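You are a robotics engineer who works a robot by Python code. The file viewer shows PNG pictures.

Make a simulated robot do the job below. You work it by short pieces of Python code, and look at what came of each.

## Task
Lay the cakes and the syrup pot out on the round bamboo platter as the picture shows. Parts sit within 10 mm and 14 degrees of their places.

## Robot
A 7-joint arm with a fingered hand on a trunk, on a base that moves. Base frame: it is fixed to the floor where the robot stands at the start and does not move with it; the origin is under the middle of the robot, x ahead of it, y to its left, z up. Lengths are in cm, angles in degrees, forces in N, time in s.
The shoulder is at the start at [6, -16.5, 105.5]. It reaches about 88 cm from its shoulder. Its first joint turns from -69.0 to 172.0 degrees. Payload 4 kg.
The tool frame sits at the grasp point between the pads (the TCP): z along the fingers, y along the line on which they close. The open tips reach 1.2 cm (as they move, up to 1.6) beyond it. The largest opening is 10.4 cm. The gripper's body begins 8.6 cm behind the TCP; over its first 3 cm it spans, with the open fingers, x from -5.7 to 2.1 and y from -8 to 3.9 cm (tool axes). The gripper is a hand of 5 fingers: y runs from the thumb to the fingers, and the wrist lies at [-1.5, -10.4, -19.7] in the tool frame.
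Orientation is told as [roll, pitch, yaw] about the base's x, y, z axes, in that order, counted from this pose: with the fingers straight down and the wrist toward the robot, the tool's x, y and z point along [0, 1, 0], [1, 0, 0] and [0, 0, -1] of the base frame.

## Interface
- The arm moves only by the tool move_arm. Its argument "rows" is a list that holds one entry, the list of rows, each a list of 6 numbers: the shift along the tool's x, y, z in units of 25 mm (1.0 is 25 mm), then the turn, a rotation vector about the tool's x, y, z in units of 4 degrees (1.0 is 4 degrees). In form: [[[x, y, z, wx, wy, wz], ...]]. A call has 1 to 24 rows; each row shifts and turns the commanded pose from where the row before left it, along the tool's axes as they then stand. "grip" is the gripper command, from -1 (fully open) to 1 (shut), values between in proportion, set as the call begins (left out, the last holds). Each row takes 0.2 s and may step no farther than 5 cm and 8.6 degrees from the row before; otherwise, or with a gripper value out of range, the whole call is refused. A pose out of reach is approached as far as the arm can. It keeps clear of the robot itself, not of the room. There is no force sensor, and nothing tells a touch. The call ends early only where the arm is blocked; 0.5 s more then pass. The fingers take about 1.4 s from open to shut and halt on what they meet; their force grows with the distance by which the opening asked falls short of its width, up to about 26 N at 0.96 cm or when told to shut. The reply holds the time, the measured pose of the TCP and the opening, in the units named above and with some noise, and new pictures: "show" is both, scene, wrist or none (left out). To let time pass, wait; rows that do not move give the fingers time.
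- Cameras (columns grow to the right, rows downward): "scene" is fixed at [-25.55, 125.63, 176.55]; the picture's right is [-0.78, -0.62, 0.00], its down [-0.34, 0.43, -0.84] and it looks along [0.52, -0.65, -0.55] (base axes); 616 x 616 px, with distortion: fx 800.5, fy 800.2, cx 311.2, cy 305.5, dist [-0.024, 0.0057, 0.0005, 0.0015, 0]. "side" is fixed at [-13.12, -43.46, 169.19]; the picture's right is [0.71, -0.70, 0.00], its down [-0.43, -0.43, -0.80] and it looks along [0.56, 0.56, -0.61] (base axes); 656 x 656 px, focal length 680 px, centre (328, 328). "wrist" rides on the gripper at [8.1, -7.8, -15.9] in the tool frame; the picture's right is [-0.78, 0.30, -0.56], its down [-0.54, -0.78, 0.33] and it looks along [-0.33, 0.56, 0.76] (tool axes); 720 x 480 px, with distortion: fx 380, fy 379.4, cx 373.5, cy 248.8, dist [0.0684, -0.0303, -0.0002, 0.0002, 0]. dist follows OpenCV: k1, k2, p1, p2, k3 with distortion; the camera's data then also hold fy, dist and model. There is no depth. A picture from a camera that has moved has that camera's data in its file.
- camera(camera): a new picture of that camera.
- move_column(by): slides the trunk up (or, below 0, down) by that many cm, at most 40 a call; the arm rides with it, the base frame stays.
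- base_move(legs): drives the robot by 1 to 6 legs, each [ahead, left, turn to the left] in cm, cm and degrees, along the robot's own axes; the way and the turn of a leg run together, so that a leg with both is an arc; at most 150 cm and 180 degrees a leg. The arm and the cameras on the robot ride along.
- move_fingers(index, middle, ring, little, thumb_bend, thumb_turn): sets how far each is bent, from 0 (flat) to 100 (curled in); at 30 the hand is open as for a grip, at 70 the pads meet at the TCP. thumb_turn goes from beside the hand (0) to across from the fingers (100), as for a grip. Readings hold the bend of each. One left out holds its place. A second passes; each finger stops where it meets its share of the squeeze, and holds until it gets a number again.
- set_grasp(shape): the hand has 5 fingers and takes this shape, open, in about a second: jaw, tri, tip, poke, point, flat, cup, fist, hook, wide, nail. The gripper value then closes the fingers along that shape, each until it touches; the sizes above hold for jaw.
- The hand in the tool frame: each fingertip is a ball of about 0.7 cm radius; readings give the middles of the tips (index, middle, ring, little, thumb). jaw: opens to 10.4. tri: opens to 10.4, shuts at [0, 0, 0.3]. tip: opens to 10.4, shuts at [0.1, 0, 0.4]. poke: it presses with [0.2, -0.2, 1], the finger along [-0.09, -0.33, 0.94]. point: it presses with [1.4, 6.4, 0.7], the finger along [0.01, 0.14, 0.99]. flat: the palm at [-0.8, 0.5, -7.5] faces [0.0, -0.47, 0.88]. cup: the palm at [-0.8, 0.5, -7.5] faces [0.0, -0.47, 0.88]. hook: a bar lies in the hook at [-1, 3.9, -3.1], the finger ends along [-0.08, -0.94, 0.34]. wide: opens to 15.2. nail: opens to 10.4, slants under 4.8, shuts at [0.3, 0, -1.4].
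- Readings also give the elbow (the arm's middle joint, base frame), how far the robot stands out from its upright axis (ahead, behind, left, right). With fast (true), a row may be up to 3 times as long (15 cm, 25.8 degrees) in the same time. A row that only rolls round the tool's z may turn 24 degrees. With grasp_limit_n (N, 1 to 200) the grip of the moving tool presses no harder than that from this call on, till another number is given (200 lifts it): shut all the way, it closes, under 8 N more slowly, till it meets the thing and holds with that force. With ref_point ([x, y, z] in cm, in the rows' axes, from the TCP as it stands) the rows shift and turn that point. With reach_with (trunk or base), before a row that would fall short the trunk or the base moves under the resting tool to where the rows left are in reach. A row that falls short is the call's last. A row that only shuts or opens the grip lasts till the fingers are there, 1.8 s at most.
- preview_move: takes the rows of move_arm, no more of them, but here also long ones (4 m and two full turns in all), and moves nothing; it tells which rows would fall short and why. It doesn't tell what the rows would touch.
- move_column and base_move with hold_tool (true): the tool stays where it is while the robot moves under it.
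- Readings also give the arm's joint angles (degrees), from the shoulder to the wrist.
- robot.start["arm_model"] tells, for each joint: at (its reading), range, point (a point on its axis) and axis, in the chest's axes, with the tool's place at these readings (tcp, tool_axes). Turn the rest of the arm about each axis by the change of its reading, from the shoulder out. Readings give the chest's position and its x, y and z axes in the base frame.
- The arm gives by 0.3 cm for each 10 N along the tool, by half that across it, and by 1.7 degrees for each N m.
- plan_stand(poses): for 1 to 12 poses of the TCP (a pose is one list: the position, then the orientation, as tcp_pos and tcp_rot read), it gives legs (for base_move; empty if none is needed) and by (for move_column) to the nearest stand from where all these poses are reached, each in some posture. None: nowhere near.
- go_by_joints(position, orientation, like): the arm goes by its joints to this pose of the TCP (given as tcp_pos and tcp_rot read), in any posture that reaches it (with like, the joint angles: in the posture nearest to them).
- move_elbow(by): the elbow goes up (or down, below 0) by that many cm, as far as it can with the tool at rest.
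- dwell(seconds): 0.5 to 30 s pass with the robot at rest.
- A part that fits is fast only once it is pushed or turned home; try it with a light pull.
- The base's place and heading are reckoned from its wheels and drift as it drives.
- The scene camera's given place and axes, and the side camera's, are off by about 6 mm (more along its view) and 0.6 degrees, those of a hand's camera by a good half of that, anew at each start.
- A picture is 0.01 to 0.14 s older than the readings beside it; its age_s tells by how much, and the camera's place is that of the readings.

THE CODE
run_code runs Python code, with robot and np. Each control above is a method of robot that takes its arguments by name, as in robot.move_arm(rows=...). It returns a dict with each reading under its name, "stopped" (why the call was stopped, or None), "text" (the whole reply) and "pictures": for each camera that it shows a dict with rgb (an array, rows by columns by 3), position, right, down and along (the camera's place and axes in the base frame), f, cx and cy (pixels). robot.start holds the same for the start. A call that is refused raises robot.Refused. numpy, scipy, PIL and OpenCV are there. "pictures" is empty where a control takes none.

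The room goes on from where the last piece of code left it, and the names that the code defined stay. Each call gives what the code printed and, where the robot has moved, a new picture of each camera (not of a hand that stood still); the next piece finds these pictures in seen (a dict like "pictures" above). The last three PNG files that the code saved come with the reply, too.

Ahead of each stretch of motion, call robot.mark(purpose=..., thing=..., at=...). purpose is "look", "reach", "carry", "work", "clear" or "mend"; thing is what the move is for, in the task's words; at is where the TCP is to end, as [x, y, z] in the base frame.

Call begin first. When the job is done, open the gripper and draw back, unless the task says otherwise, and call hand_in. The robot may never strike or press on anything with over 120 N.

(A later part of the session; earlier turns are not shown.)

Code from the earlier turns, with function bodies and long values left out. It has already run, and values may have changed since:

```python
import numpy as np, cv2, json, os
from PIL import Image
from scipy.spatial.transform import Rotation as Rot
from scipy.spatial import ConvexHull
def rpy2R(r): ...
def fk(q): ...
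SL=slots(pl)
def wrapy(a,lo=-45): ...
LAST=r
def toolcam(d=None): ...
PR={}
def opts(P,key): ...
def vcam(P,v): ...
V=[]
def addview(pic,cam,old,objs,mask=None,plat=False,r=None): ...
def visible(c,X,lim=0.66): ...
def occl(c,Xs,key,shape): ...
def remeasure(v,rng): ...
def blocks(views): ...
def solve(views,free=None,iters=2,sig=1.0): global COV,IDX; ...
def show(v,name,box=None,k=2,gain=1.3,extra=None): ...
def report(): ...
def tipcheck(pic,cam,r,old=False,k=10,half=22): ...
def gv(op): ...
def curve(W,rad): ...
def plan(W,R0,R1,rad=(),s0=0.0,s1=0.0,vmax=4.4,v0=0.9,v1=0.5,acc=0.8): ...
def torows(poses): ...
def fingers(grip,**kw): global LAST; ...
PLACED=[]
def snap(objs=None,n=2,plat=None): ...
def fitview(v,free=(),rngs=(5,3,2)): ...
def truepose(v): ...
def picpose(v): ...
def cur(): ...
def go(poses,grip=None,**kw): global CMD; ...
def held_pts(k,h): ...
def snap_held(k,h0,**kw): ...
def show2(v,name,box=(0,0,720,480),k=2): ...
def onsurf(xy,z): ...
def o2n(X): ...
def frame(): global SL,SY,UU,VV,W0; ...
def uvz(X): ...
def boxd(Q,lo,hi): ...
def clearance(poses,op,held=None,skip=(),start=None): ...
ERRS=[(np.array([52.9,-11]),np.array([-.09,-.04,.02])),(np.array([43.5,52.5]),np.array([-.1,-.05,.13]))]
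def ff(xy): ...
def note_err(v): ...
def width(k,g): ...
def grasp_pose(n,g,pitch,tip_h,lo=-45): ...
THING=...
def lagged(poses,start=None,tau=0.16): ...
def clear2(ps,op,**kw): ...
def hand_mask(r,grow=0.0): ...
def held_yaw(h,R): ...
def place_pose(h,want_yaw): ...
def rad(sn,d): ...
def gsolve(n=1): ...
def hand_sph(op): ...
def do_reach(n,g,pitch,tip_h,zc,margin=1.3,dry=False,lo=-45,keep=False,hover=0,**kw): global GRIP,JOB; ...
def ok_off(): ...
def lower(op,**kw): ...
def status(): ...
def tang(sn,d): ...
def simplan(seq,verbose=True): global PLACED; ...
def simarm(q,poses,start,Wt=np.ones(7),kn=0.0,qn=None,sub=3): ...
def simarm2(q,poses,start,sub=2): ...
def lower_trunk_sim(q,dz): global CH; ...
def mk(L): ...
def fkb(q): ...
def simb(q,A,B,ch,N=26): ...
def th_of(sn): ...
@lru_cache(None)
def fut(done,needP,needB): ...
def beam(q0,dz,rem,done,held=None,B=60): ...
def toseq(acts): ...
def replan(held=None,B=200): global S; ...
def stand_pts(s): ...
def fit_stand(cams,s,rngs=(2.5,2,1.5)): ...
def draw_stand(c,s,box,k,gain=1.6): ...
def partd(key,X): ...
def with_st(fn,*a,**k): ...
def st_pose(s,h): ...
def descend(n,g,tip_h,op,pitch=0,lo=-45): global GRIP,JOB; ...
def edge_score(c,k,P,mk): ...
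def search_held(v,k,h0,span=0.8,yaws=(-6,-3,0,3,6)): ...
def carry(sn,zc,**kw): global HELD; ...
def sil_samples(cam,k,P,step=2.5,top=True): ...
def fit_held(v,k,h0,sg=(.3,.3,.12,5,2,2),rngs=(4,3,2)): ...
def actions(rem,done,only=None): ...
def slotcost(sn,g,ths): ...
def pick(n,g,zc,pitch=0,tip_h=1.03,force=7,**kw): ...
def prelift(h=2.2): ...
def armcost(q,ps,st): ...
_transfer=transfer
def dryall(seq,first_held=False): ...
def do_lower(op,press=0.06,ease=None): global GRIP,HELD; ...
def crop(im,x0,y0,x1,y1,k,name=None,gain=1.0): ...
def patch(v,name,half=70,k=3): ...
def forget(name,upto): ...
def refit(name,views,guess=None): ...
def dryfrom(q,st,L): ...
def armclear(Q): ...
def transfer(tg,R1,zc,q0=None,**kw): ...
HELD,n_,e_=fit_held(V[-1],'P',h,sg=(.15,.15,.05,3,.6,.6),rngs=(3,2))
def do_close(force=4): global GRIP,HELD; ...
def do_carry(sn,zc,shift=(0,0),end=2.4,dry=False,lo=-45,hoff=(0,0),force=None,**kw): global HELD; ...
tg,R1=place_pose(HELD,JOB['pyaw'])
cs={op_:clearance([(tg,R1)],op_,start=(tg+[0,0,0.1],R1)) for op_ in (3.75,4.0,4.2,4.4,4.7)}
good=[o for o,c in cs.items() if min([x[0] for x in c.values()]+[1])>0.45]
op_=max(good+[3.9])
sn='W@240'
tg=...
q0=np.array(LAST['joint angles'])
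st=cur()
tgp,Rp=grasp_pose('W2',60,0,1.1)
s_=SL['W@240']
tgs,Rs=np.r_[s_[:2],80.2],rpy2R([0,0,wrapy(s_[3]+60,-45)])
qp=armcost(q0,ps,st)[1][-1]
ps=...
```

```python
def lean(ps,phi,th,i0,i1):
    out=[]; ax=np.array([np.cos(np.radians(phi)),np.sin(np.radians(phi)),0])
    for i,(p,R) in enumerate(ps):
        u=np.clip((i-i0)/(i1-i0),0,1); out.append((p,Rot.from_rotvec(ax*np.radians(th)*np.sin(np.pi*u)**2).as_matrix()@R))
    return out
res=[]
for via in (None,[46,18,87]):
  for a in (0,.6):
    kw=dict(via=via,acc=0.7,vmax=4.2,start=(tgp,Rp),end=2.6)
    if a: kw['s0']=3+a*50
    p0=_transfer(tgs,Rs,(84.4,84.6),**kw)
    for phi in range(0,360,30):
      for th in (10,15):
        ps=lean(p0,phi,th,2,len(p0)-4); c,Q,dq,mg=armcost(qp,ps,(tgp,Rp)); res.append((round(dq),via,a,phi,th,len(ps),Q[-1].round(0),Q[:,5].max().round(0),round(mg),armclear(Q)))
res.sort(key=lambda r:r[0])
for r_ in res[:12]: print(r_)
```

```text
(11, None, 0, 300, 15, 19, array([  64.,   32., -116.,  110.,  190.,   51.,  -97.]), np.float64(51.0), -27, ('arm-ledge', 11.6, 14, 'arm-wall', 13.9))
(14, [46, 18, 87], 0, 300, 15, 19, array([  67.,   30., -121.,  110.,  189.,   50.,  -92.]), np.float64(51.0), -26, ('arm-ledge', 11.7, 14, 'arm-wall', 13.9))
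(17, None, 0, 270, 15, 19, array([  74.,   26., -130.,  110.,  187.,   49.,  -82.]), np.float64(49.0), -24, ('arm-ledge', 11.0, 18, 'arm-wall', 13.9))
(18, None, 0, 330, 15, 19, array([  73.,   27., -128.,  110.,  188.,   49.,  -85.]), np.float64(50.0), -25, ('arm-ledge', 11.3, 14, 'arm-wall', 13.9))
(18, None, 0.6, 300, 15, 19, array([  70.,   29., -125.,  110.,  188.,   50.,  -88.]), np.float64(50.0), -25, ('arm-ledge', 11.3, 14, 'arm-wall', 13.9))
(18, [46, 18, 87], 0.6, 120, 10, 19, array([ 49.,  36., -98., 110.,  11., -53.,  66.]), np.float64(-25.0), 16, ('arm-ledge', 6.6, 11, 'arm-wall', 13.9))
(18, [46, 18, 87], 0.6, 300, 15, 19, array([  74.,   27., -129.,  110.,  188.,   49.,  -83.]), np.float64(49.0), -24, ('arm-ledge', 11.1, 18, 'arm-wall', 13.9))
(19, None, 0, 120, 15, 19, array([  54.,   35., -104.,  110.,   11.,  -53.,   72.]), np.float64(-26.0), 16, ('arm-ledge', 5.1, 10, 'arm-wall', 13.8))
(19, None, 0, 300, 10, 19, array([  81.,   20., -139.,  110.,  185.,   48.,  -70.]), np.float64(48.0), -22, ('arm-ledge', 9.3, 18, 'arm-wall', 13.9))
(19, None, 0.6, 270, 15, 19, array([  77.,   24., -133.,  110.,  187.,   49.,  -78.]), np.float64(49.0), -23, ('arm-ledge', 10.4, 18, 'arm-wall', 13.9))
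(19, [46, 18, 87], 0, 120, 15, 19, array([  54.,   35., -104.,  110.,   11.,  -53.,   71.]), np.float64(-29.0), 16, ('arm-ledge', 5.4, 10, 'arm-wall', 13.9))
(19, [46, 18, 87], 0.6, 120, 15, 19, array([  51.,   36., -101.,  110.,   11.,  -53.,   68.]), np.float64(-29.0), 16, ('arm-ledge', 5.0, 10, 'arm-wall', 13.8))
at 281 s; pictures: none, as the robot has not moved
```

```python
pick('W2',60,(85.0,84.0),hover=2.2,up=2.6,dn=2.2,force=6.5,tip_h=1.1,v0=0.8,via=[41,25,84.8])
print(LAST['joint angles'])
```

```text
timing (0, 0) predicted q [ 52.  56. -87.  39. 147. -51. -97.] maxstep 8 margin 17 j6max -25 ('arm-ledge', 3.4, 3, 'arm-wall', 13.9)
W2 reach 18 [53.  -4.2 80. ] [ 0.  0. 48.] op 4.73 {'B6*': (0.38, 'idx', 0.0)} left: (0.42, 'thumb', 0.0) every row is in reach
  descent {'W2': (0.7, 'thumb', np.int64(0))}
t=285.6 n=18 tcp=[53.02, -4.26, 82.27] [0.0, 0.0, 48.4] err=[ 0.04 -0.04  0.02] [0.  0.  0.5] open=4.13 q=[50.2, 57.3, -81.3, 40.5, 141.3, -51.3, -94.4] elb=[22.1, -2.0, 119.26] 
fit (73, 0.28)
t=286.8 n=4 tcp=[53.04, -3.91, 79.89] [0.3, -0.1, 48.0] err=[ 0.12  0.15 -0.02] [0.3 0.2 0.3] open=4.67 q=[47.8, 53.0, -79.2, 33.7, 142.4, -52.3, -97.8] elb=[22.98, -0.2, 117.37] 
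fit (57, 1.16)
part off pinch (tool) [-0.12 -0.09 -0.07] err [0.03 0.02 0.06]
t=288.4 tcp=[53.04, -3.94, 79.9] [0.1, 0.0, 47.9] open=3.08 tips=[-0.02, 1.99, 0.43] [0.05, -2.36, 0.3] 
exp  [ -0.12  -0.12   1.41 -60.22   0.17  -0.24]
held [ -0.16  -0.     1.4  -59.19   0.13  -0.32] 67 0.15
[47.8, 53.0, -79.2, 33.8, 142.4, -52.3, -97.7]
at 288 s; pictures: scene, wrist, side, b.png
```

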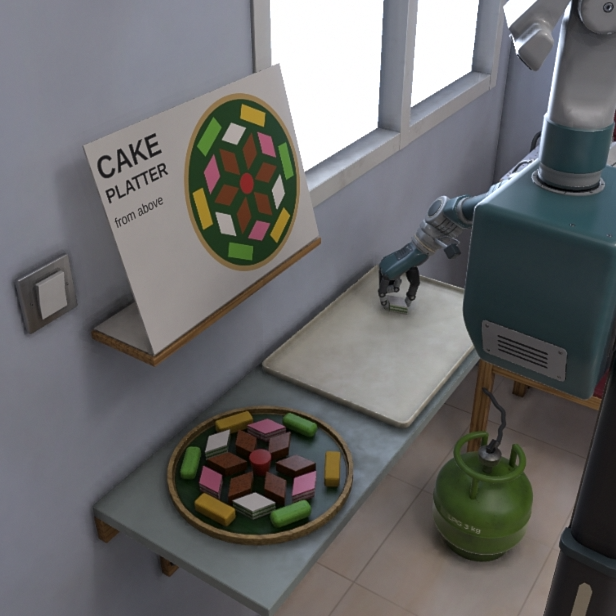

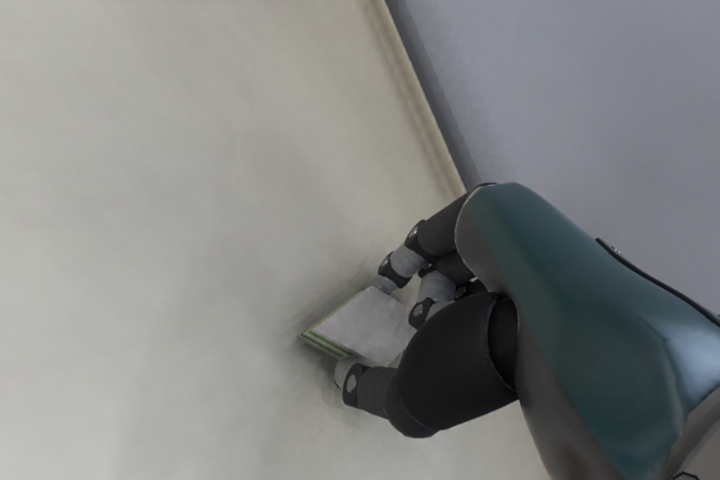

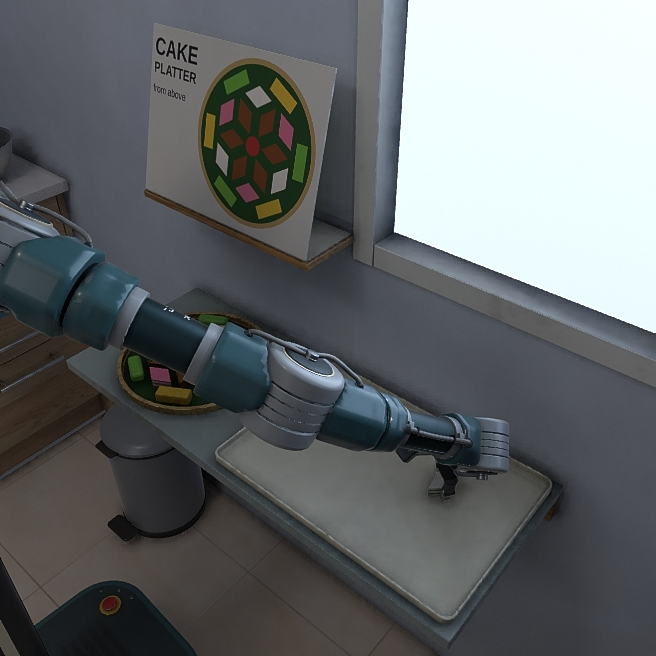

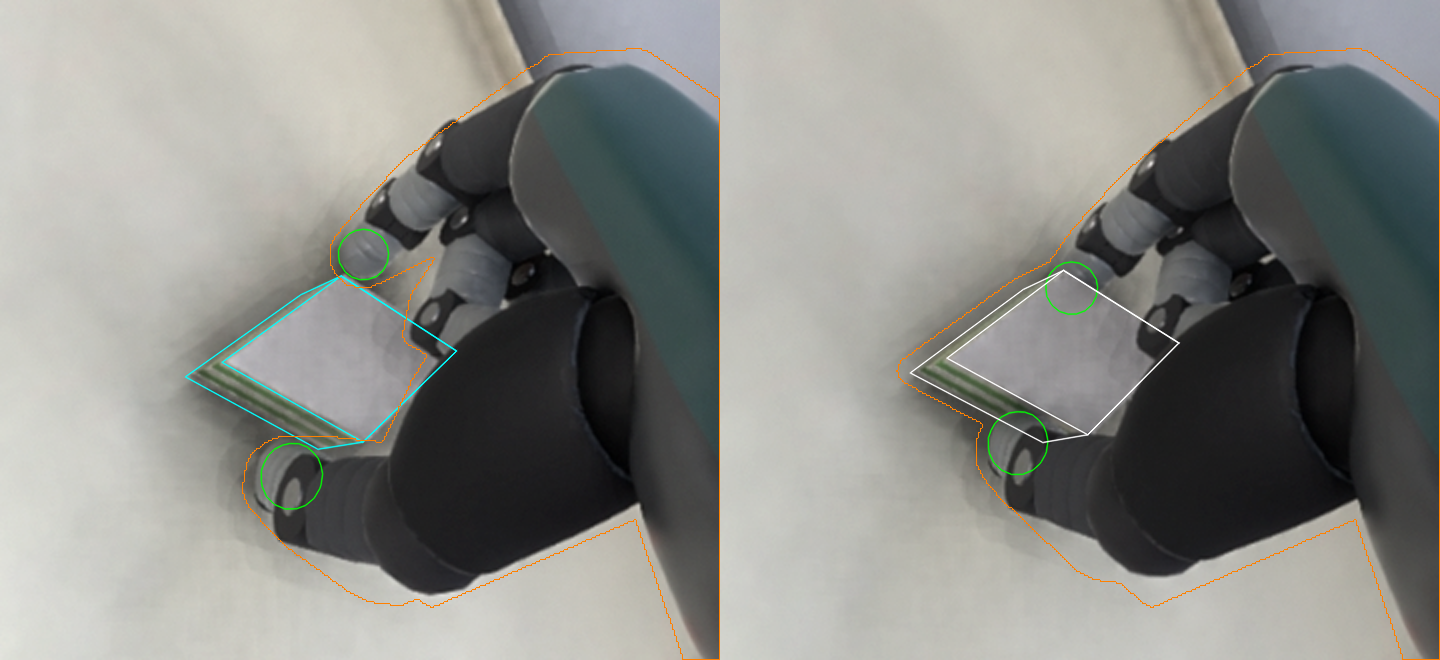

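```python
sn='W@240'; shift=rad(sn,0.3)+tang(sn,-0.12); q=SL[sn].copy(); q[:2]+=shift
JOB.update(slot=sn,goal=q,shift=np.array(shift,float)); JOB['pyaw']=wrapy(q[3]+JOB['g'],-45)
tg,R1=place_pose(HELD,JOB['pyaw']); q0=np.array(LAST['joint angles']); st=cur(); res=[]
for via in ([46,18,86],[45,14,86.5],[44,10,86]):
  for a in (0,.6):
    kw=dict(via=via,acc=0.6,vmax=3.8,end=2.7,v0=0.8)
    if a: kw['s0']=3+a*50
    p0=_transfer(tg-ff(tg),R1,(84.2,84.6),**kw)
    for phi in (90,120,150):
      for th in (8,12):
       for i0,i1 in ((2,len(p0)-4),(1,len(p0)-6)):
        ps=lean(p0,phi,th,i0,i1); c,Q,dq,mg=armcost(q0,ps,st)
        if mg>10: res.append((round(dq,1),via,a,phi,th,i0,len(ps),Q[-1].round(0),Q[:,5].max().round(0),round(mg),armclear(Q),ps,Q))
res.sort(key=lambda r:r[0])
for r_ in res[:6]: print(r_[:11])
PSW,QW=res[0][-2:]; print(QW.round(0))
print(clear2(PSW,3.18,held=('W',HELD)),robot.preview_move(rows=[torows(PSW)])['text'].split('\n')[0])
print({op_:clearance([(tg,R1)],op_,held=('W',HELD),start=(tg+[0,0,2.7],R1)) for op_ in (3.0,3.6,3.8)})
print(np.abs(np.array(torows(PSW))).max(0))
```

```text
(np.float64(14.3), [44, 10, 86], 0.6, 120, 12, 2, 21, array([ 42.,  36., -91., 110.,  11., -55.,  61.]), np.float64(-31.0), 22, ('arm-ledge', 8.0, 12, 'arm-wall', 14.0))
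(np.float64(14.6), [44, 10, 86], 0.6, 120, 8, 2, 21, array([ 41.,  36., -89., 110.,  11., -56.,  59.]), np.float64(-26.0), 22, ('arm-ledge', 9.1, 12, 'arm-wall', 14.0))
(np.float64(14.8), [45, 14, 86.5], 0.6, 120, 8, 2, 20, array([ 42.,  36., -90., 110.,  11., -55.,  60.]), np.float64(-27.0), 22, ('arm-ledge', 8.4, 11, 'arm-wall', 14.0))
(np.float64(15.0), [46, 18, 86], 0.6, 120, 8, 2, 20, array([ 43.,  36., -91., 110.,  11., -55.,  61.]), np.float64(-27.0), 22, ('arm-ledge', 7.3, 11, 'arm-wall', 14.0))
(np.float64(15.1), [44, 10, 86], 0.6, 120, 8, 1, 21, array([ 39.,  36., -87., 110.,  11., -56.,  57.]), np.float64(-25.0), 22, ('arm-ledge', 10.2, 12, 'arm-wall', 14.0))
(np.float64(15.2), [45, 14, 86.5], 0.6, 120, 12, 2, 20, array([ 44.,  36., -92., 110.,  11., -55.,  62.]), np.float64(-32.0), 22, ('arm-ledge', 7.1, 11, 'arm-wall', 14.0))
[[  48.   54.  -79.   34.  142.  -52.  -97.]
 [  49.   56.  -80.   38.  141.  -52.  -95.]
 [  50.   59.  -81.   45.  140.  -50.  -92.]
 [  51.   64.  -83.   55.  138.  -45.  -87.]
 [  52.   67.  -86.   64.  134.  -40.  -80.]
 [  55.   70.  -90.   74.  127.  -36.  -70.]
 [  58.   71.  -95.   82.  117.  -33.  -57.]
 [  62.   71.  -99.   89.  106.  -31.  -43.]
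 [  65.   70. -103.   95.   95.  -31.  -29.]
 [  66.   68. -105.   99.   85.  -31.  -17.]
 [  66.   65. -105.  103.   76.  -31.   -5.]
 [  65.   62. -105.  106.   66.  -32.    6.]
 [  62.   59. -102.  109.   53.  -33.   21.]
 [  57.   56.  -99.  112.   40.  -37.   34.]
 [  52.   53.  -95.  113.   30.  -41.   44.]
 [  49.   49.  -93.  114.   22.  -46.   51.]
 [  46.   45.  -91.  115.   17.  -50.   55.]
 [  45.   42.  -91.  114.   14.  -53.   58.]
 [  44.   39.  -91.  113.   13.  -55.   59.]
 [  43.   37.  -91.  112.   12.  -56.   60.]
 [  42.   36.  -91.  110.   11.  -55.   61.]]
{} every row is in reach
{3.0: {'Y2*': (0.52, 'thumb', np.int64(0)), 'B4*': (0.4, 'idx', np.int64(0))}, 3.6: {'Y2*': (0.48, 'thumb', np.int64(0)), 'B4*': (0.15, 'idx', np.int64(0))}, 3.8: {'Y2*': (0.48, 'thumb', np.int64(0)), 'B4*': (0.08, 'idx', np.int64(0))}}
[1.3698 0.9367 0.5886 0.6068 0.1891 0.6723]
at 288 s; pictures: scene, wrist, side
```

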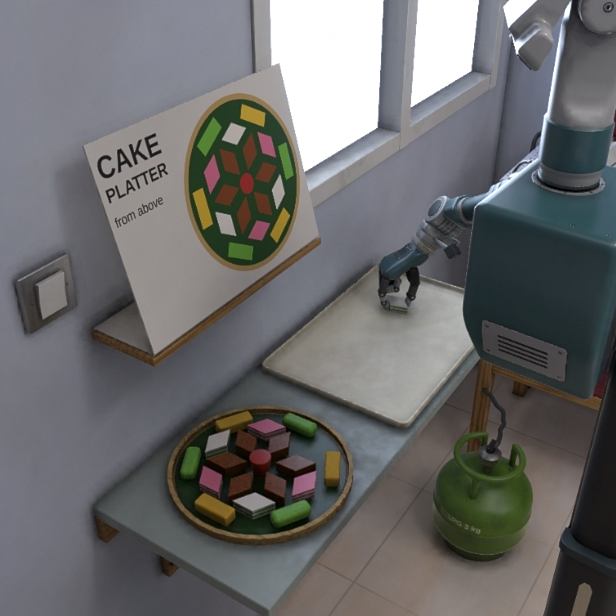

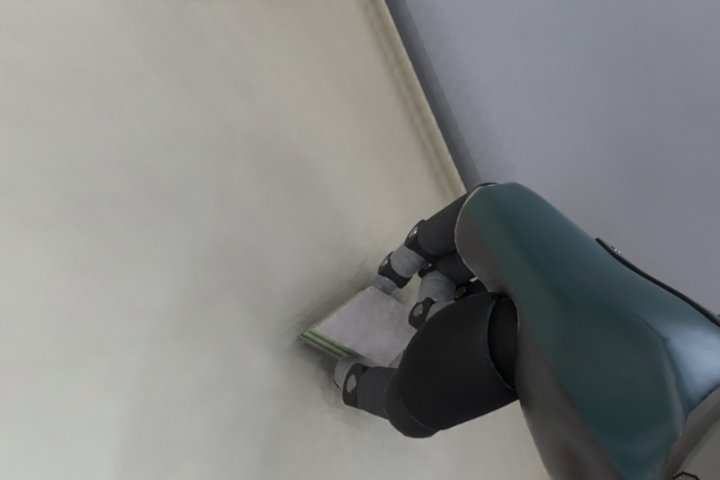

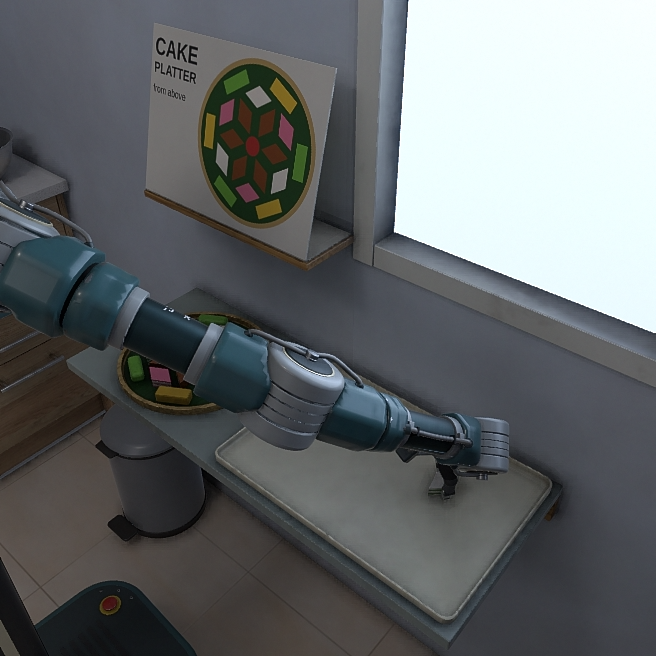

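```python
PSW=res[2][-2]
assert robot.preview_move(rows=[torows(PSW)])['text'].startswith('every') and not clear2(PSW,3.18,held=('W',HELD))
robot.mark(purpose='carry',thing=THING['W'],at=[float(x) for x in tg.round(1)])
go(PSW); v,HELD=snap_held('W',HELD,sg=(.15,.15,.1,3,2,2)); print('fit',fitview(v)); note_err(v); print('err',ERRS[-1][1].round(2),'slip',(HELD-JOB['h0']).round(2))
JOB['img']=show2(v,None,(0,60,560,480),1.3); Image.fromarray(show2(v,None,(100,60,560,480),2)).save('a.png')
gsolve(); HELD,_,_=fit_held(V[-1],'W',HELD,sg=(.15,.15,.05,3,1,1),rngs=(2,)); print(HELD.round(2),LAST['fingertips']); status()
tg,R1=place_pose(HELD,JOB['pyaw']); print({op_:clearance([(tg,R1)],op_,held=('W',HELD),start=(tg+[0,0,2.7],R1)) for op_ in (3.0,3.6,3.8)})
```

```text
t=293.7 n=20 tcp=[39.46, 44.19, 82.88] [-0.1, 0.1, 34.2] err=[-0.02 -0.2   0.07] [-0.1  0.   0.4] open=3.1 q=[38.2, 36.4, -85.9, 110.7, 10.5, -56.2, 56.4] elb=[23.8, 7.04, 109.55] 
held [ -0.14  -0.03   1.35 -59.82  -0.35   0.11] 57 0.09
fit (945, 0.17)
err [-0.16 -0.14  0.09] slip [ 0.02 -0.03 -0.06 -0.64 -0.49  0.43]
[ -0.14  -0.05   1.33 -59.88  -0.49   0.28] [[-0.02, 1.99, 0.43], [-0.86, -0.22, -5.77], [-2.42, -0.5, -6.41], [-3.65, -0.6, -6.96], [0.05, -2.36, 0.3]]
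Pot* Pot     off [-0.01  0.02] = 0.02 cm, 0.0 deg
Y1*  Y@330   off [-0.21  0.13] = 0.25 cm, -0.1 deg
G1*  G@30    off [-0.14  0.04] = 0.14 cm, -0.2 deg
B1*  B@330   off [0.25 0.16] = 0.29 cm, -0.9 deg
W1*  W@0     off [ 0.32 -0.06] = 0.32 cm, -0.1 deg
B3*  B@30    off [0.06 0.  ] = 0.06 cm, -1.3 deg
P4*  P@60    off [-0.05 -0.01] = 0.05 cm, 0.1 deg
B2*  B@90    off [-0.29  0.16] = 0.34 cm, 1.0 deg
Y3*  Y@90    off [ 0.2  -0.03] = 0.20 cm, 0.4 deg
G3*  G@270   off [ 0.22 -0.07] = 0.23 cm, 1.0 deg
W3*  W@120   off [0.01 0.06] = 0.06 cm, 0.2 deg
Y2*  Y@210   off [-0.13 -0.04] = 0.14 cm, 0.4 deg
G2*  G@150   off [0.04 0.01] = 0.04 cm, -0.1 deg
P1*  P@300   off [-0.06  0.01] = 0.06 cm, -0.2 deg
B6*  B@150   off [-0.2   0.04] = 0.20 cm, 1.3 deg
B4*  B@270   off [0.11 0.12] = 0.16 cm, 0.1 deg
P3*  P@180   off [-0.01 -0.1 ] = 0.10 cm, -1.3 deg
B5*  B@210   off [-0.13 -0.26] = 0.29 cm, 2.7 deg
{3.0: {'Y2*': (0.54, 'thumb', np.int64(0)), 'B4*': (0.33, 'idx', np.int64(0))}, 3.6: {'Y2*': (0.49, 'thumb', np.int64(0)), 'B4*': (0.07, 'idx', np.int64(0))}, 3.8: {'Y2*': (0.49, 'thumb', np.int64(0)), 'B4*': (-0.0, 'idx', np.int64(0))}}
at 294 s; pictures: scene, wrist, side, a.png
```

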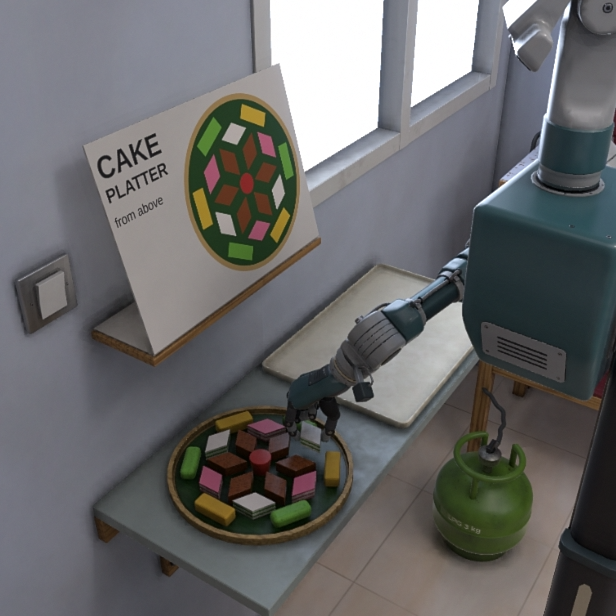

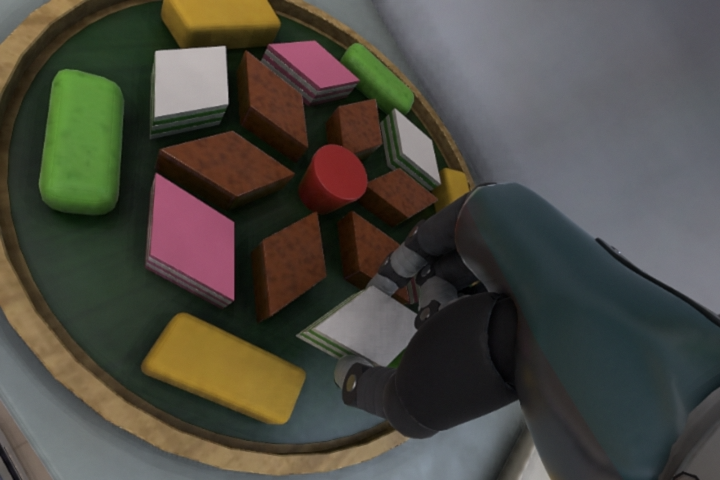

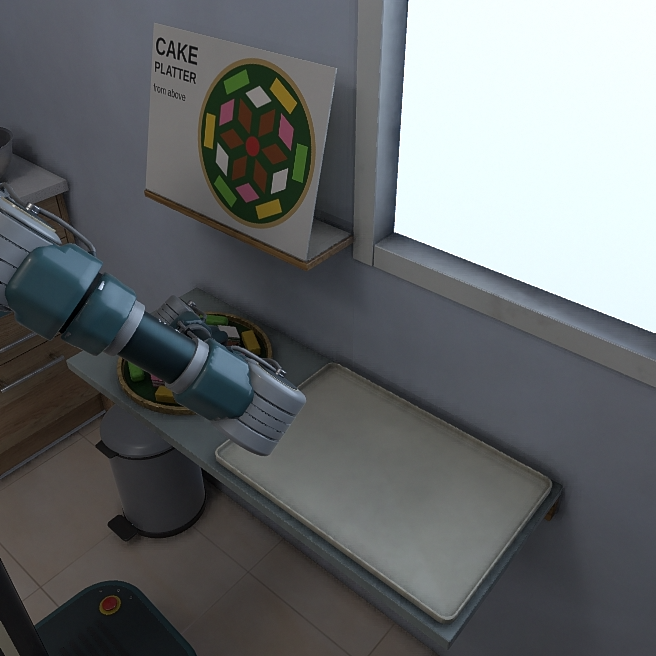

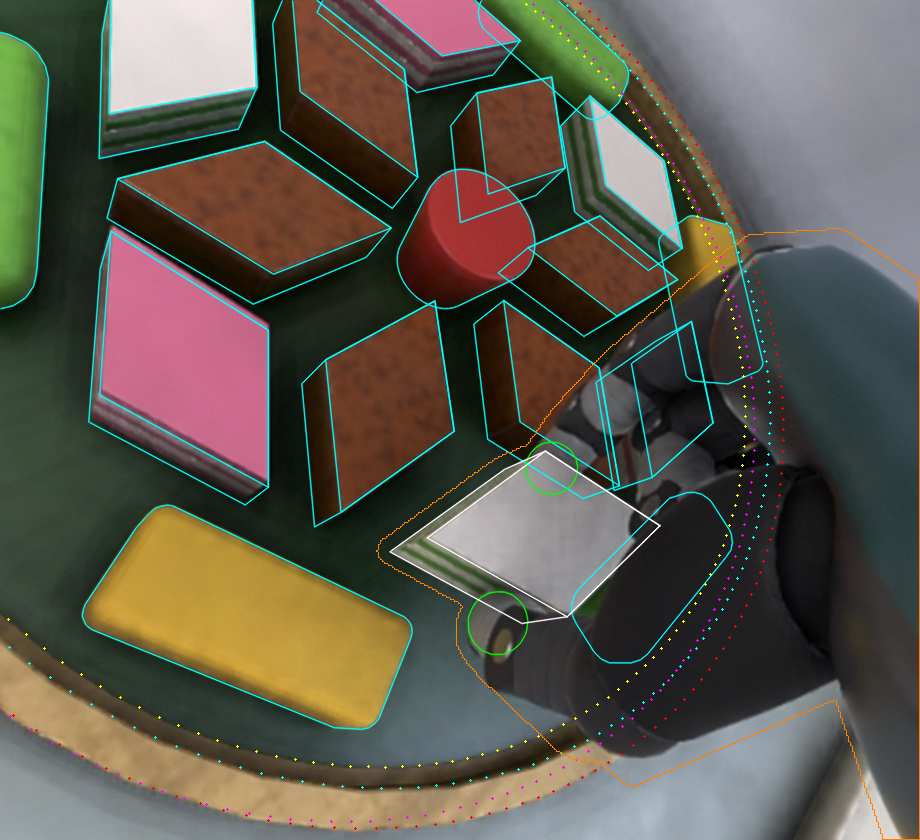

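```python
JOB['shift']=JOB['shift']-0.06*np.array([np.cos(np.radians(35)),np.sin(np.radians(35))]); print(JOB['shift'].round(2))
lower(3.65,press=0.0)
Image.fromarray(show2(V[-1],None,(220,150,500,440),3)).save('c.png')
```

```text
[-0.29 -0.25]
lower [ 0.08  0.03 -2.85] turn 0.4 {'Y2*': (0.49, 'thumb', np.int64(0)), 'B4*': (0.2, 'idx', np.int64(0))}
t=295.0 n=5 tcp=[39.29, 44.34, 80.11] [0.1, 0.0, 34.6] err=[-0.26 -0.08  0.15] [0.1 0.1 0.3] open=3.1 q=[37.0, 35.1, -87.4, 106.0, 8.2, -52.1, 57.3] elb=[23.61, 7.28, 108.82] 
t=295.8 tcp=[39.33, 44.31, 80.08] [0.0, 0.0, 34.6] open=3.46 tips=[0.0, 2.3, 0.39] [0.02, -2.59, 0.29] 
fit (953, 0.19)
W2 placed: off slot [-0.42 -0.25] deg -0.3
at 296 s; pictures: scene, wrist, side, a.png, c.png
```

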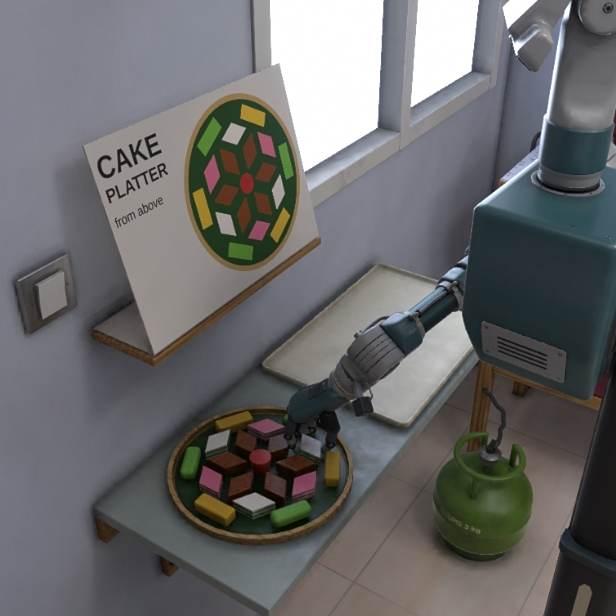

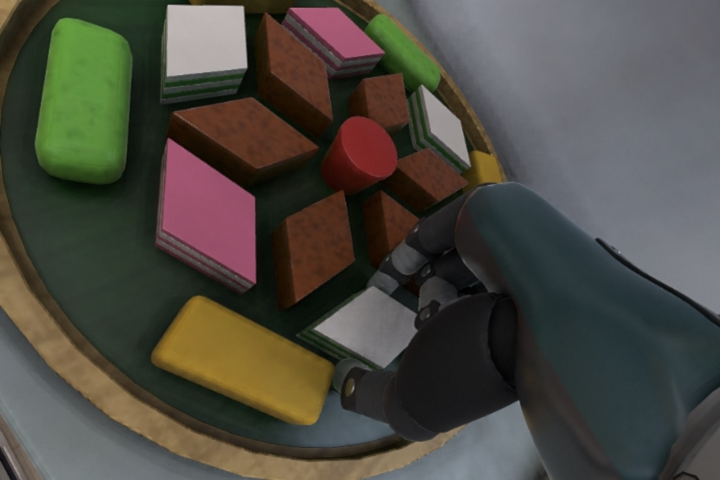

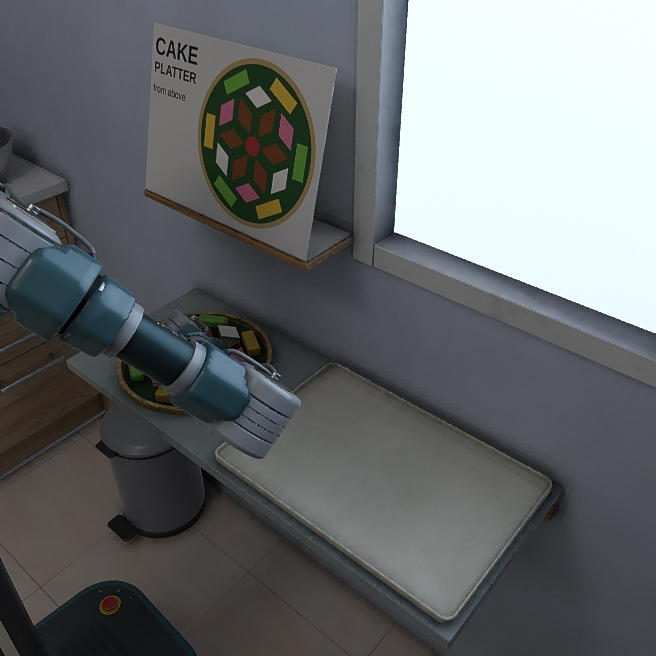

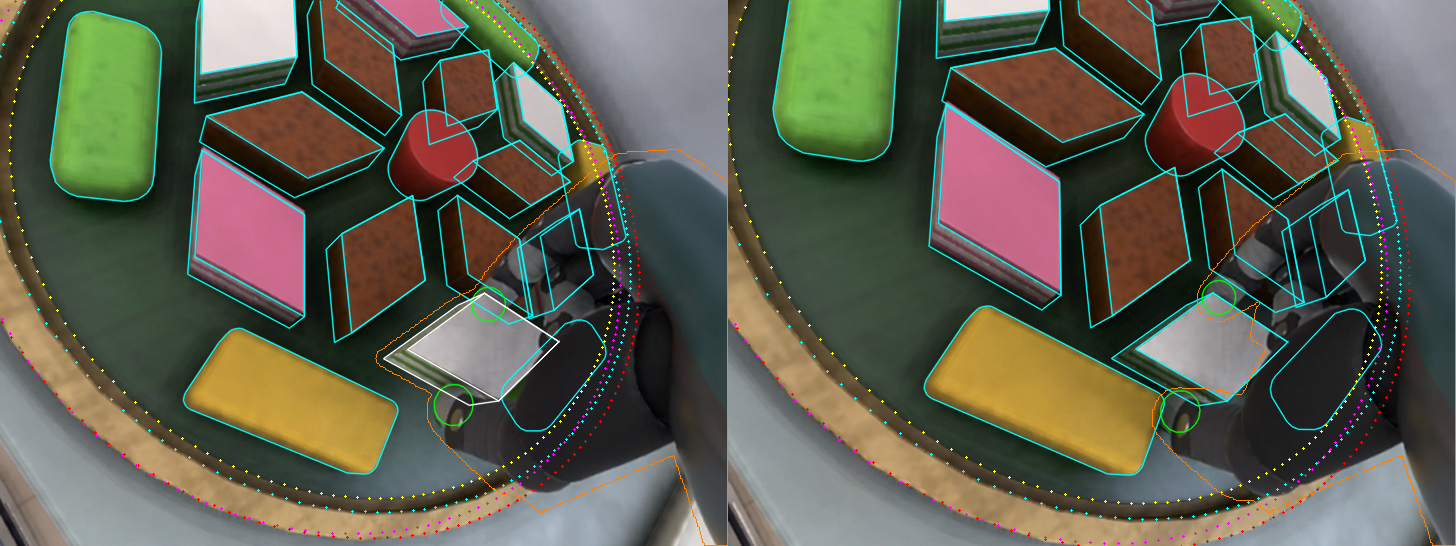

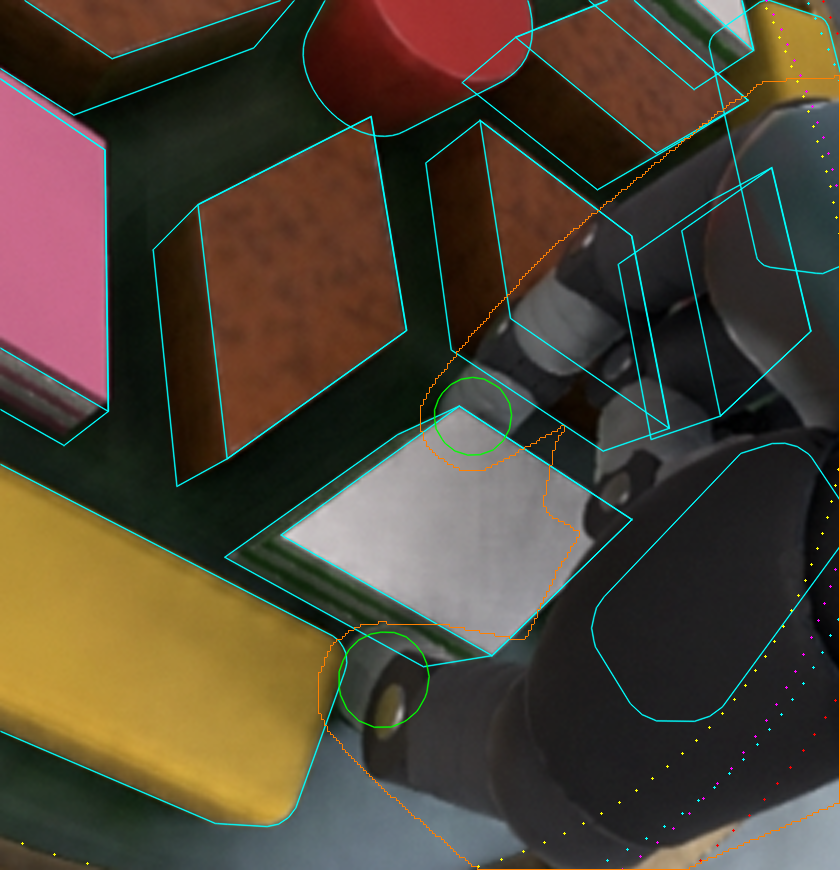

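```python
tc=toolcam(PR['wrist']); hm=hand_mask(LAST); p,R=cur()
ang_=np.linspace(0,2*np.pi,36); ring=np.c_[PR['pl'][0]+14*np.cos(ang_),PR['pl'][1]+14*np.sin(ang_),np.full(36,80.)]
for P_,yw in (([36,30,92],35),([36,33,92],35),([38,33,92],45),([38,30,92],45),([36,34,94],35),([38,35,93],35),([40,32,92],50)):
    R_=rpy2R([0,0,yw]); uv=tc.proj((ring-np.array(P_))@R_); ins=(uv[:,0]>0)&(uv[:,0]<719)&(uv[:,1]>0)&(uv[:,1]<479); u_=uv[ins].astype(int)
    ps=plan([p+[0,0,3.5],p+[0,0,6],np.array(P_,float)],R,R_,[2.0],vmax=3.5,v0=1.2,v1=0.8); c,Q,dq,mg=armcost(np.array(LAST['joint angles']),ps,(p,R))
    print(P_,yw,'in view',ins.sum(),'hidden',hm[u_[:,1],u_[:,0]].sum(),uv.min(0).round(),uv.max(0).round(),Q[-1].round(0),round(mg),armclear(Q))
```

```text
[36, 30, 92] 35 in view 25 hidden 0 [ 12. -64.] [367. 229.] [ 44.  68. -85. 132.  22. -47.  50.] 12 ('arm-ledge', 12.6, 1, 'arm-wall', 25.2)
[36, 33, 92] 35 in view 28 hidden 0 [ 32. -32.] [380. 263.] [ 44.  62. -85. 133.  20. -52.  52.] 11 ('arm-ledge', 12.6, 1, 'arm-wall', 25.2)
[38, 33, 92] 45 in view 30 hidden 0 [ 66. -17.] [393. 272.] [ 51.  62. -89. 127.  32. -44.  38.] 17 ('arm-ledge', 12.3, 1, 'arm-wall', 25.1)
[38, 30, 92] 45 in view 27 hidden 0 [ 55. -46.] [384. 237.] [ 52.  68. -90. 127.  36. -39.  34.] 17 ('arm-ledge', 12.3, 1, 'arm-wall', 25.2)
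[36, 34, 94] 35 in view 34 hidden 0 [42. -2.] [374. 282.] [ 46.  61. -84. 135.  23. -56.  52.] 9 ('arm-ledge', 12.6, 1, 'arm-wall', 25.2)
[38, 35, 93] 35 in view 34 hidden 0 [ 7. -4.] [371. 300.] [ 47.  58. -84. 131.  24. -56.  51.] 13 ('arm-ledge', 12.4, 1, 'arm-wall', 25.2)
[40, 32, 92] 50 in view 29 hidden 0 [ 58. -24.] [390. 265.] [ 56.  63. -92. 123.  43. -38.  26.] 21 ('arm-ledge', 10.6, 6, 'arm-wall', 23.6)
at 296 s; pictures: none, as the robot has not moved
```

```python
p,R=cur(); END=np.array([37.5,35.5,94.0]); RE=rpy2R([0,0,38])
robot.mark(purpose='clear',thing=THING['W'],at=[float(x) for x in END])
go([(p+[0,0,z],R) for z in (0.15,0.6,1.4,2.6,4.0)],gv(4.0)); GRIP=4.0
v=snap(); print(fitview(v)); Image.fromarray(show2(v,None,(0,0,560,480),1.6)).save('b.png')
o0=PR['oW2*'].copy(); print(fitview(v,['oW2*'],rngs=(3,2)),(PR['oW2*']-o0).round(2))
assert np.linalg.norm((PR['oW2*']-o0)[:2])<0.25
p,R=cur(); ps=plan([p,p+[0,0,4],END],R,RE,[3.0],vmax=3.8,v0=1.6,v1=0.8)
print(clear2(ps,10.4),robot.preview_move(rows=[torows(ps)])['text'].split('\n')[0])
go(ps,-1.0); GRIP=10.4
v=snap(n=3); print(fitview(v)); Image.fromarray(show2(v,None,(0,0,440,340),3)).save('a.png')
```

```text
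t=297.3 n=5 tcp=[39.61, 44.42, 84.0] [0.0, 0.0, 34.6] err=[ 0.06 -0.    0.04] [ 0.  -0.   0.3] open=4.03 q=[39.6, 36.8, -85.8, 112.3, 12.3, -57.1, 55.7] elb=[24.54, 6.83, 110.24] 
(1032, 0.16)
(1034, 0.15) [ 0.04 -0.01  0.23]
{} every row is in reach
t=299.1 n=7 tcp=[37.49, 35.21, 94.17] [0.1, 0.0, 38.2] err=[-0.01 -0.29  0.17] [0.1 0.1 0.2] open=9.91 q=[47.2, 58.3, -82.9, 132.3, 26.9, -55.7, 47.9] elb=[21.3, -2.42, 119.11] 
(1013, 0.16)
at 299 s; pictures: scene, wrist, side, b.png, a.png
```

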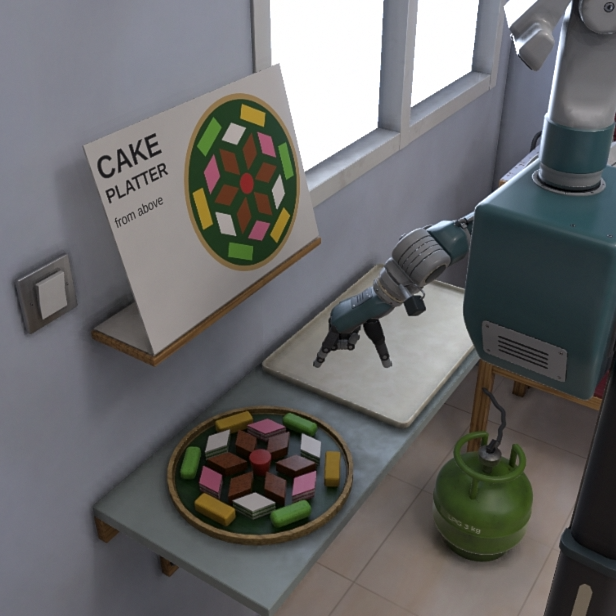

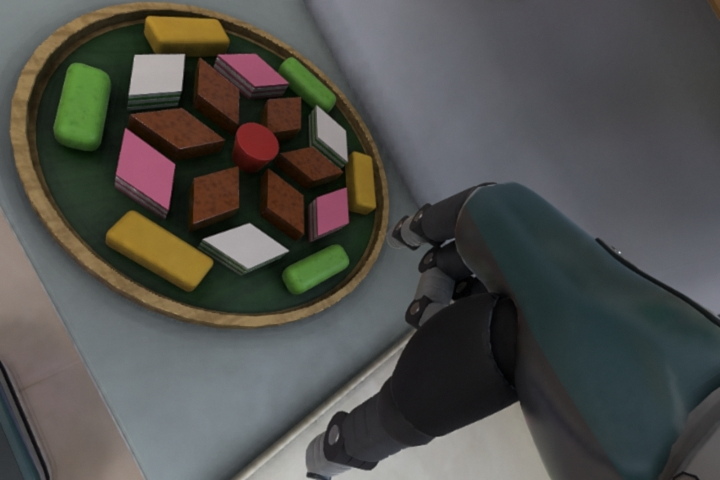

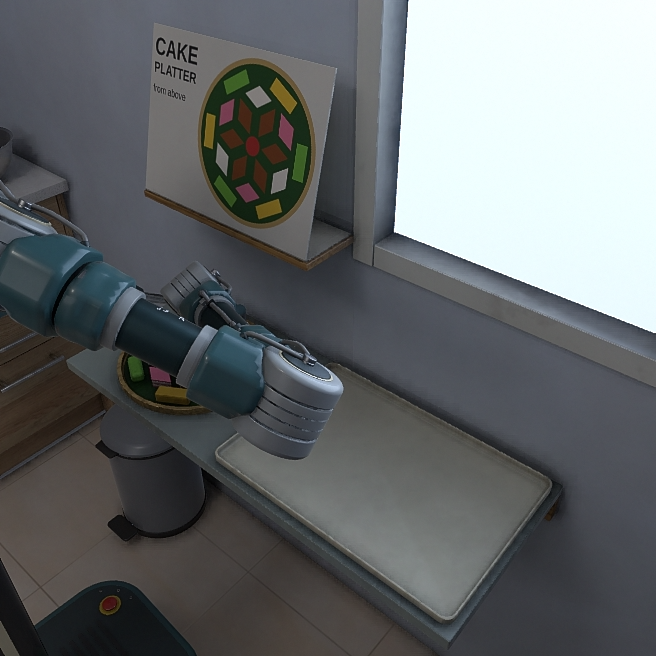

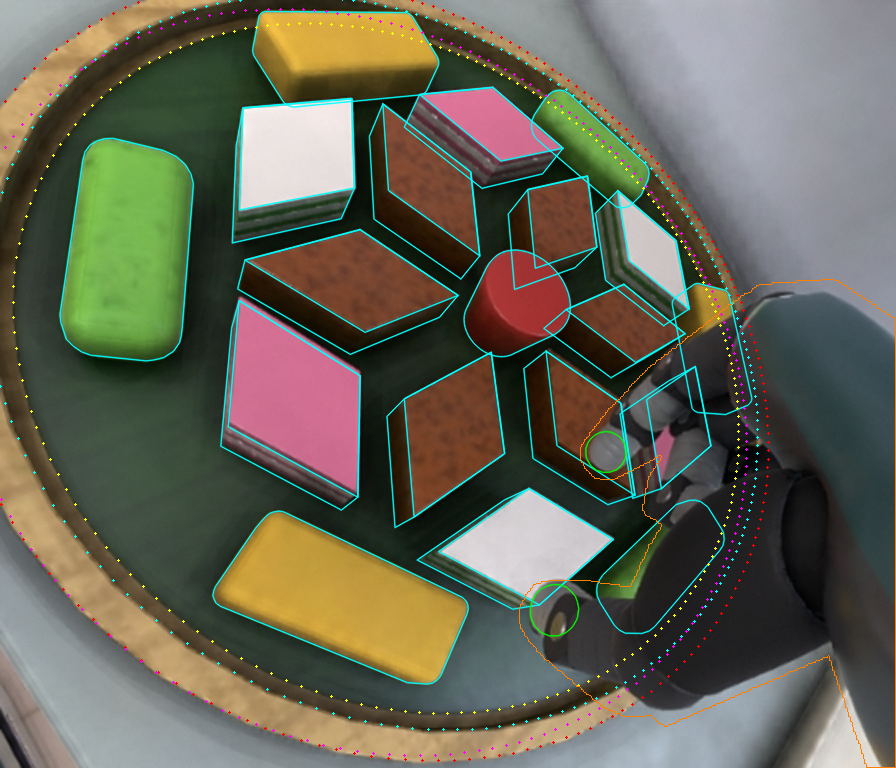

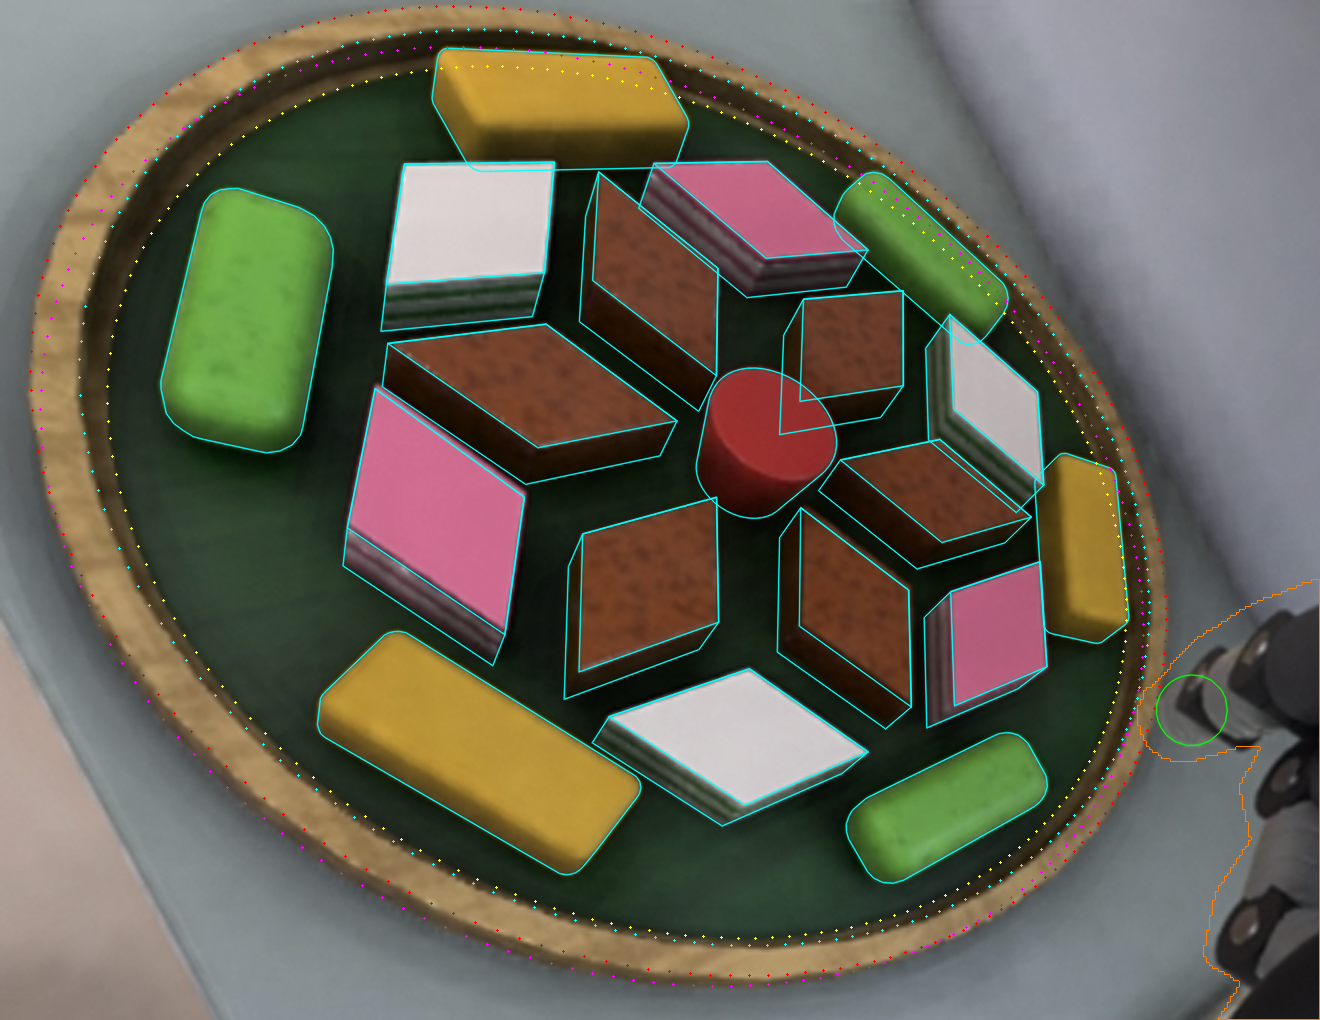

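```python
v=V[-1]
for rng in (4,3,2): remeasure(v,rng); o=solve([v],free=['v'+v['id']]+['o'+k for k in PLACED],sig=max(1,rng/3))
print(o); status()
# top view of the platter (plane of the cake tops), far side up
c=vcam(PR,v); a0=np.radians(4.68); ex=np.array([np.cos(a0),np.sin(a0)]); ey=np.array([-ex[1],ex[0]]); N=680; sc=N/34
gu,gw=np.meshgrid((np.arange(N)-N/2+.5)/sc,(np.arange(N)-N/2+.5)/sc); XY=PR['pl'][:2]-gw[...,None]*ex-gu[...,None]*ey
uv=c.proj(np.c_[XY.reshape(-1,2),np.full(N*N,80.62)]).reshape(N,N,2).astype(np.float32); top=cv2.remap(v['pic']['rgb'].astype(np.uint8),uv[...,0],uv[...,1],cv2.INTER_CUBIC)
# card, rectified from the side camera by the centroids of its coloured shapes
sd=np.mean([robot.camera(camera='side')['pictures']['side']['rgb'] for _ in range(4)],0).astype(np.uint8)
guess={'Pot':(252,146),'G@30':(236,81),'Y@330':(284,96),'G@270':(301,163),'Y@210':(269,209),'G@150':(225,192),'Y@90':(209,131),'W@0':(259,97),'P@300':(286,132),'W@240':(279,180),'P@180':(247,192),'W@120':(222,159),'P@60':(226,112),'B@30':(244,117),'B@330':(268,122),'B@270':(274,153),'B@210':(260,174),'B@150':(239,168),'B@90':(231,140)}
src=[];dst=[]
for k,(x,y) in guess.items():
    W_=sd[y-24:y+25,x-24:x+25].astype(float); col=np.median(W_[22:27,22:27].reshape(-1,3),0); m=(np.linalg.norm(W_-col,axis=2)<22).astype(np.uint8); _,lb=cv2.connectedComponents(m,connectivity=4); yy,xx=np.nonzero(lb==lb[24,24])
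    d=SL[k][:2]-PR['pl'][:2]; src.append([x-24+xx.mean(),y-24+yy.mean()]); dst.append([N/2-.5-d@ey*sc,N/2-.5-d@ex*sc])
H_,_=cv2.findHomography(np.array(src),np.array(dst)); e=cv2.perspectiveTransform(np.array(src)[None],H_)[0]-np.array(dst); print('card vs slots, cm',(np.linalg.norm(e,axis=1)/sc).round(2))
card=cv2.warpPerspective(sd,H_,(N,N),flags=cv2.INTER_CUBIC); card=np.clip(card*1.5,0,255).astype(np.uint8)
cv2.circle(card,(N//2,N//2),int(PR['pl'][2]*sc),(255,0,0),1); print(PR['pl'].round(2))
for k in PLACED:
    X=opts(PR,k); X=X[X[:,2]>X[:,2].max()-1.3]; d=X[:,:2]-PR['pl'][:2]; P2=np.c_[N/2-d@ey*sc,N/2-d@ex*sc]; cv2.polylines(card,[np.int32(P2[ConvexHull(P2).vertices])],True,(0,255,255),1)
Image.fromarray(np.hstack([np.clip(top*1.3,0,255).astype(np.uint8),card])).save('a.png')
```

```text
(1011, 0.12)
Pot* Pot     off [0.01 0.03] = 0.03 cm, 0.0 deg
Y1*  Y@330   off [-0.21  0.12] = 0.25 cm, -0.2 deg
G1*  G@30    off [-0.12  0.07] = 0.14 cm, -0.1 deg
B1*  B@330   off [0.26 0.19] = 0.33 cm, -0.3 deg
W1*  W@0     off [ 0.34 -0.04] = 0.34 cm, 0.1 deg
B3*  B@30    off [0.1  0.05] = 0.11 cm, -1.5 deg
P4*  P@60    off [-0.04  0.02] = 0.05 cm, 0.0 deg
B2*  B@90    off [-0.28  0.2 ] = 0.35 cm, 1.0 deg
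Y3*  Y@90    off [ 0.2  -0.01] = 0.20 cm, 0.1 deg
G3*  G@270   off [ 0.23 -0.08] = 0.24 cm, 1.0 deg
W3*  W@120   off [0.01 0.06] = 0.06 cm, 0.1 deg
Y2*  Y@210   off [-0.14 -0.05] = 0.15 cm, 0.4 deg
G2*  G@150   off [ 0.03 -0.  ] = 0.03 cm, -0.0 deg
P1*  P@300   off [0.01 0.02] = 0.02 cm, 0.5 deg
B6*  B@150   off [-0.17  0.07] = 0.18 cm, 1.2 deg
B4*  B@270   off [0.26 0.23] = 0.35 cm, -0.5 deg
P3*  P@180   off [0.08 0.09] = 0.12 cm, -0.6 deg
B5*  B@210   off [-0.14 -0.26] = 0.30 cm, 2.4 deg
W2*  W@240   off [-0.38 -0.25] = 0.46 cm, 0.4 deg
card vs slots, cm [0.04 0.04 0.03 0.05 0.01 0.02 0.01 0.01 0.03 0.04 0.03 0.14 0.04 0.03 0.04 0.02 0.02 0.05 0.02]
[43.58 52.55 15.73 14.93 14.54 79.67 78.71 78.14]
at 299 s; pictures: a.png
```

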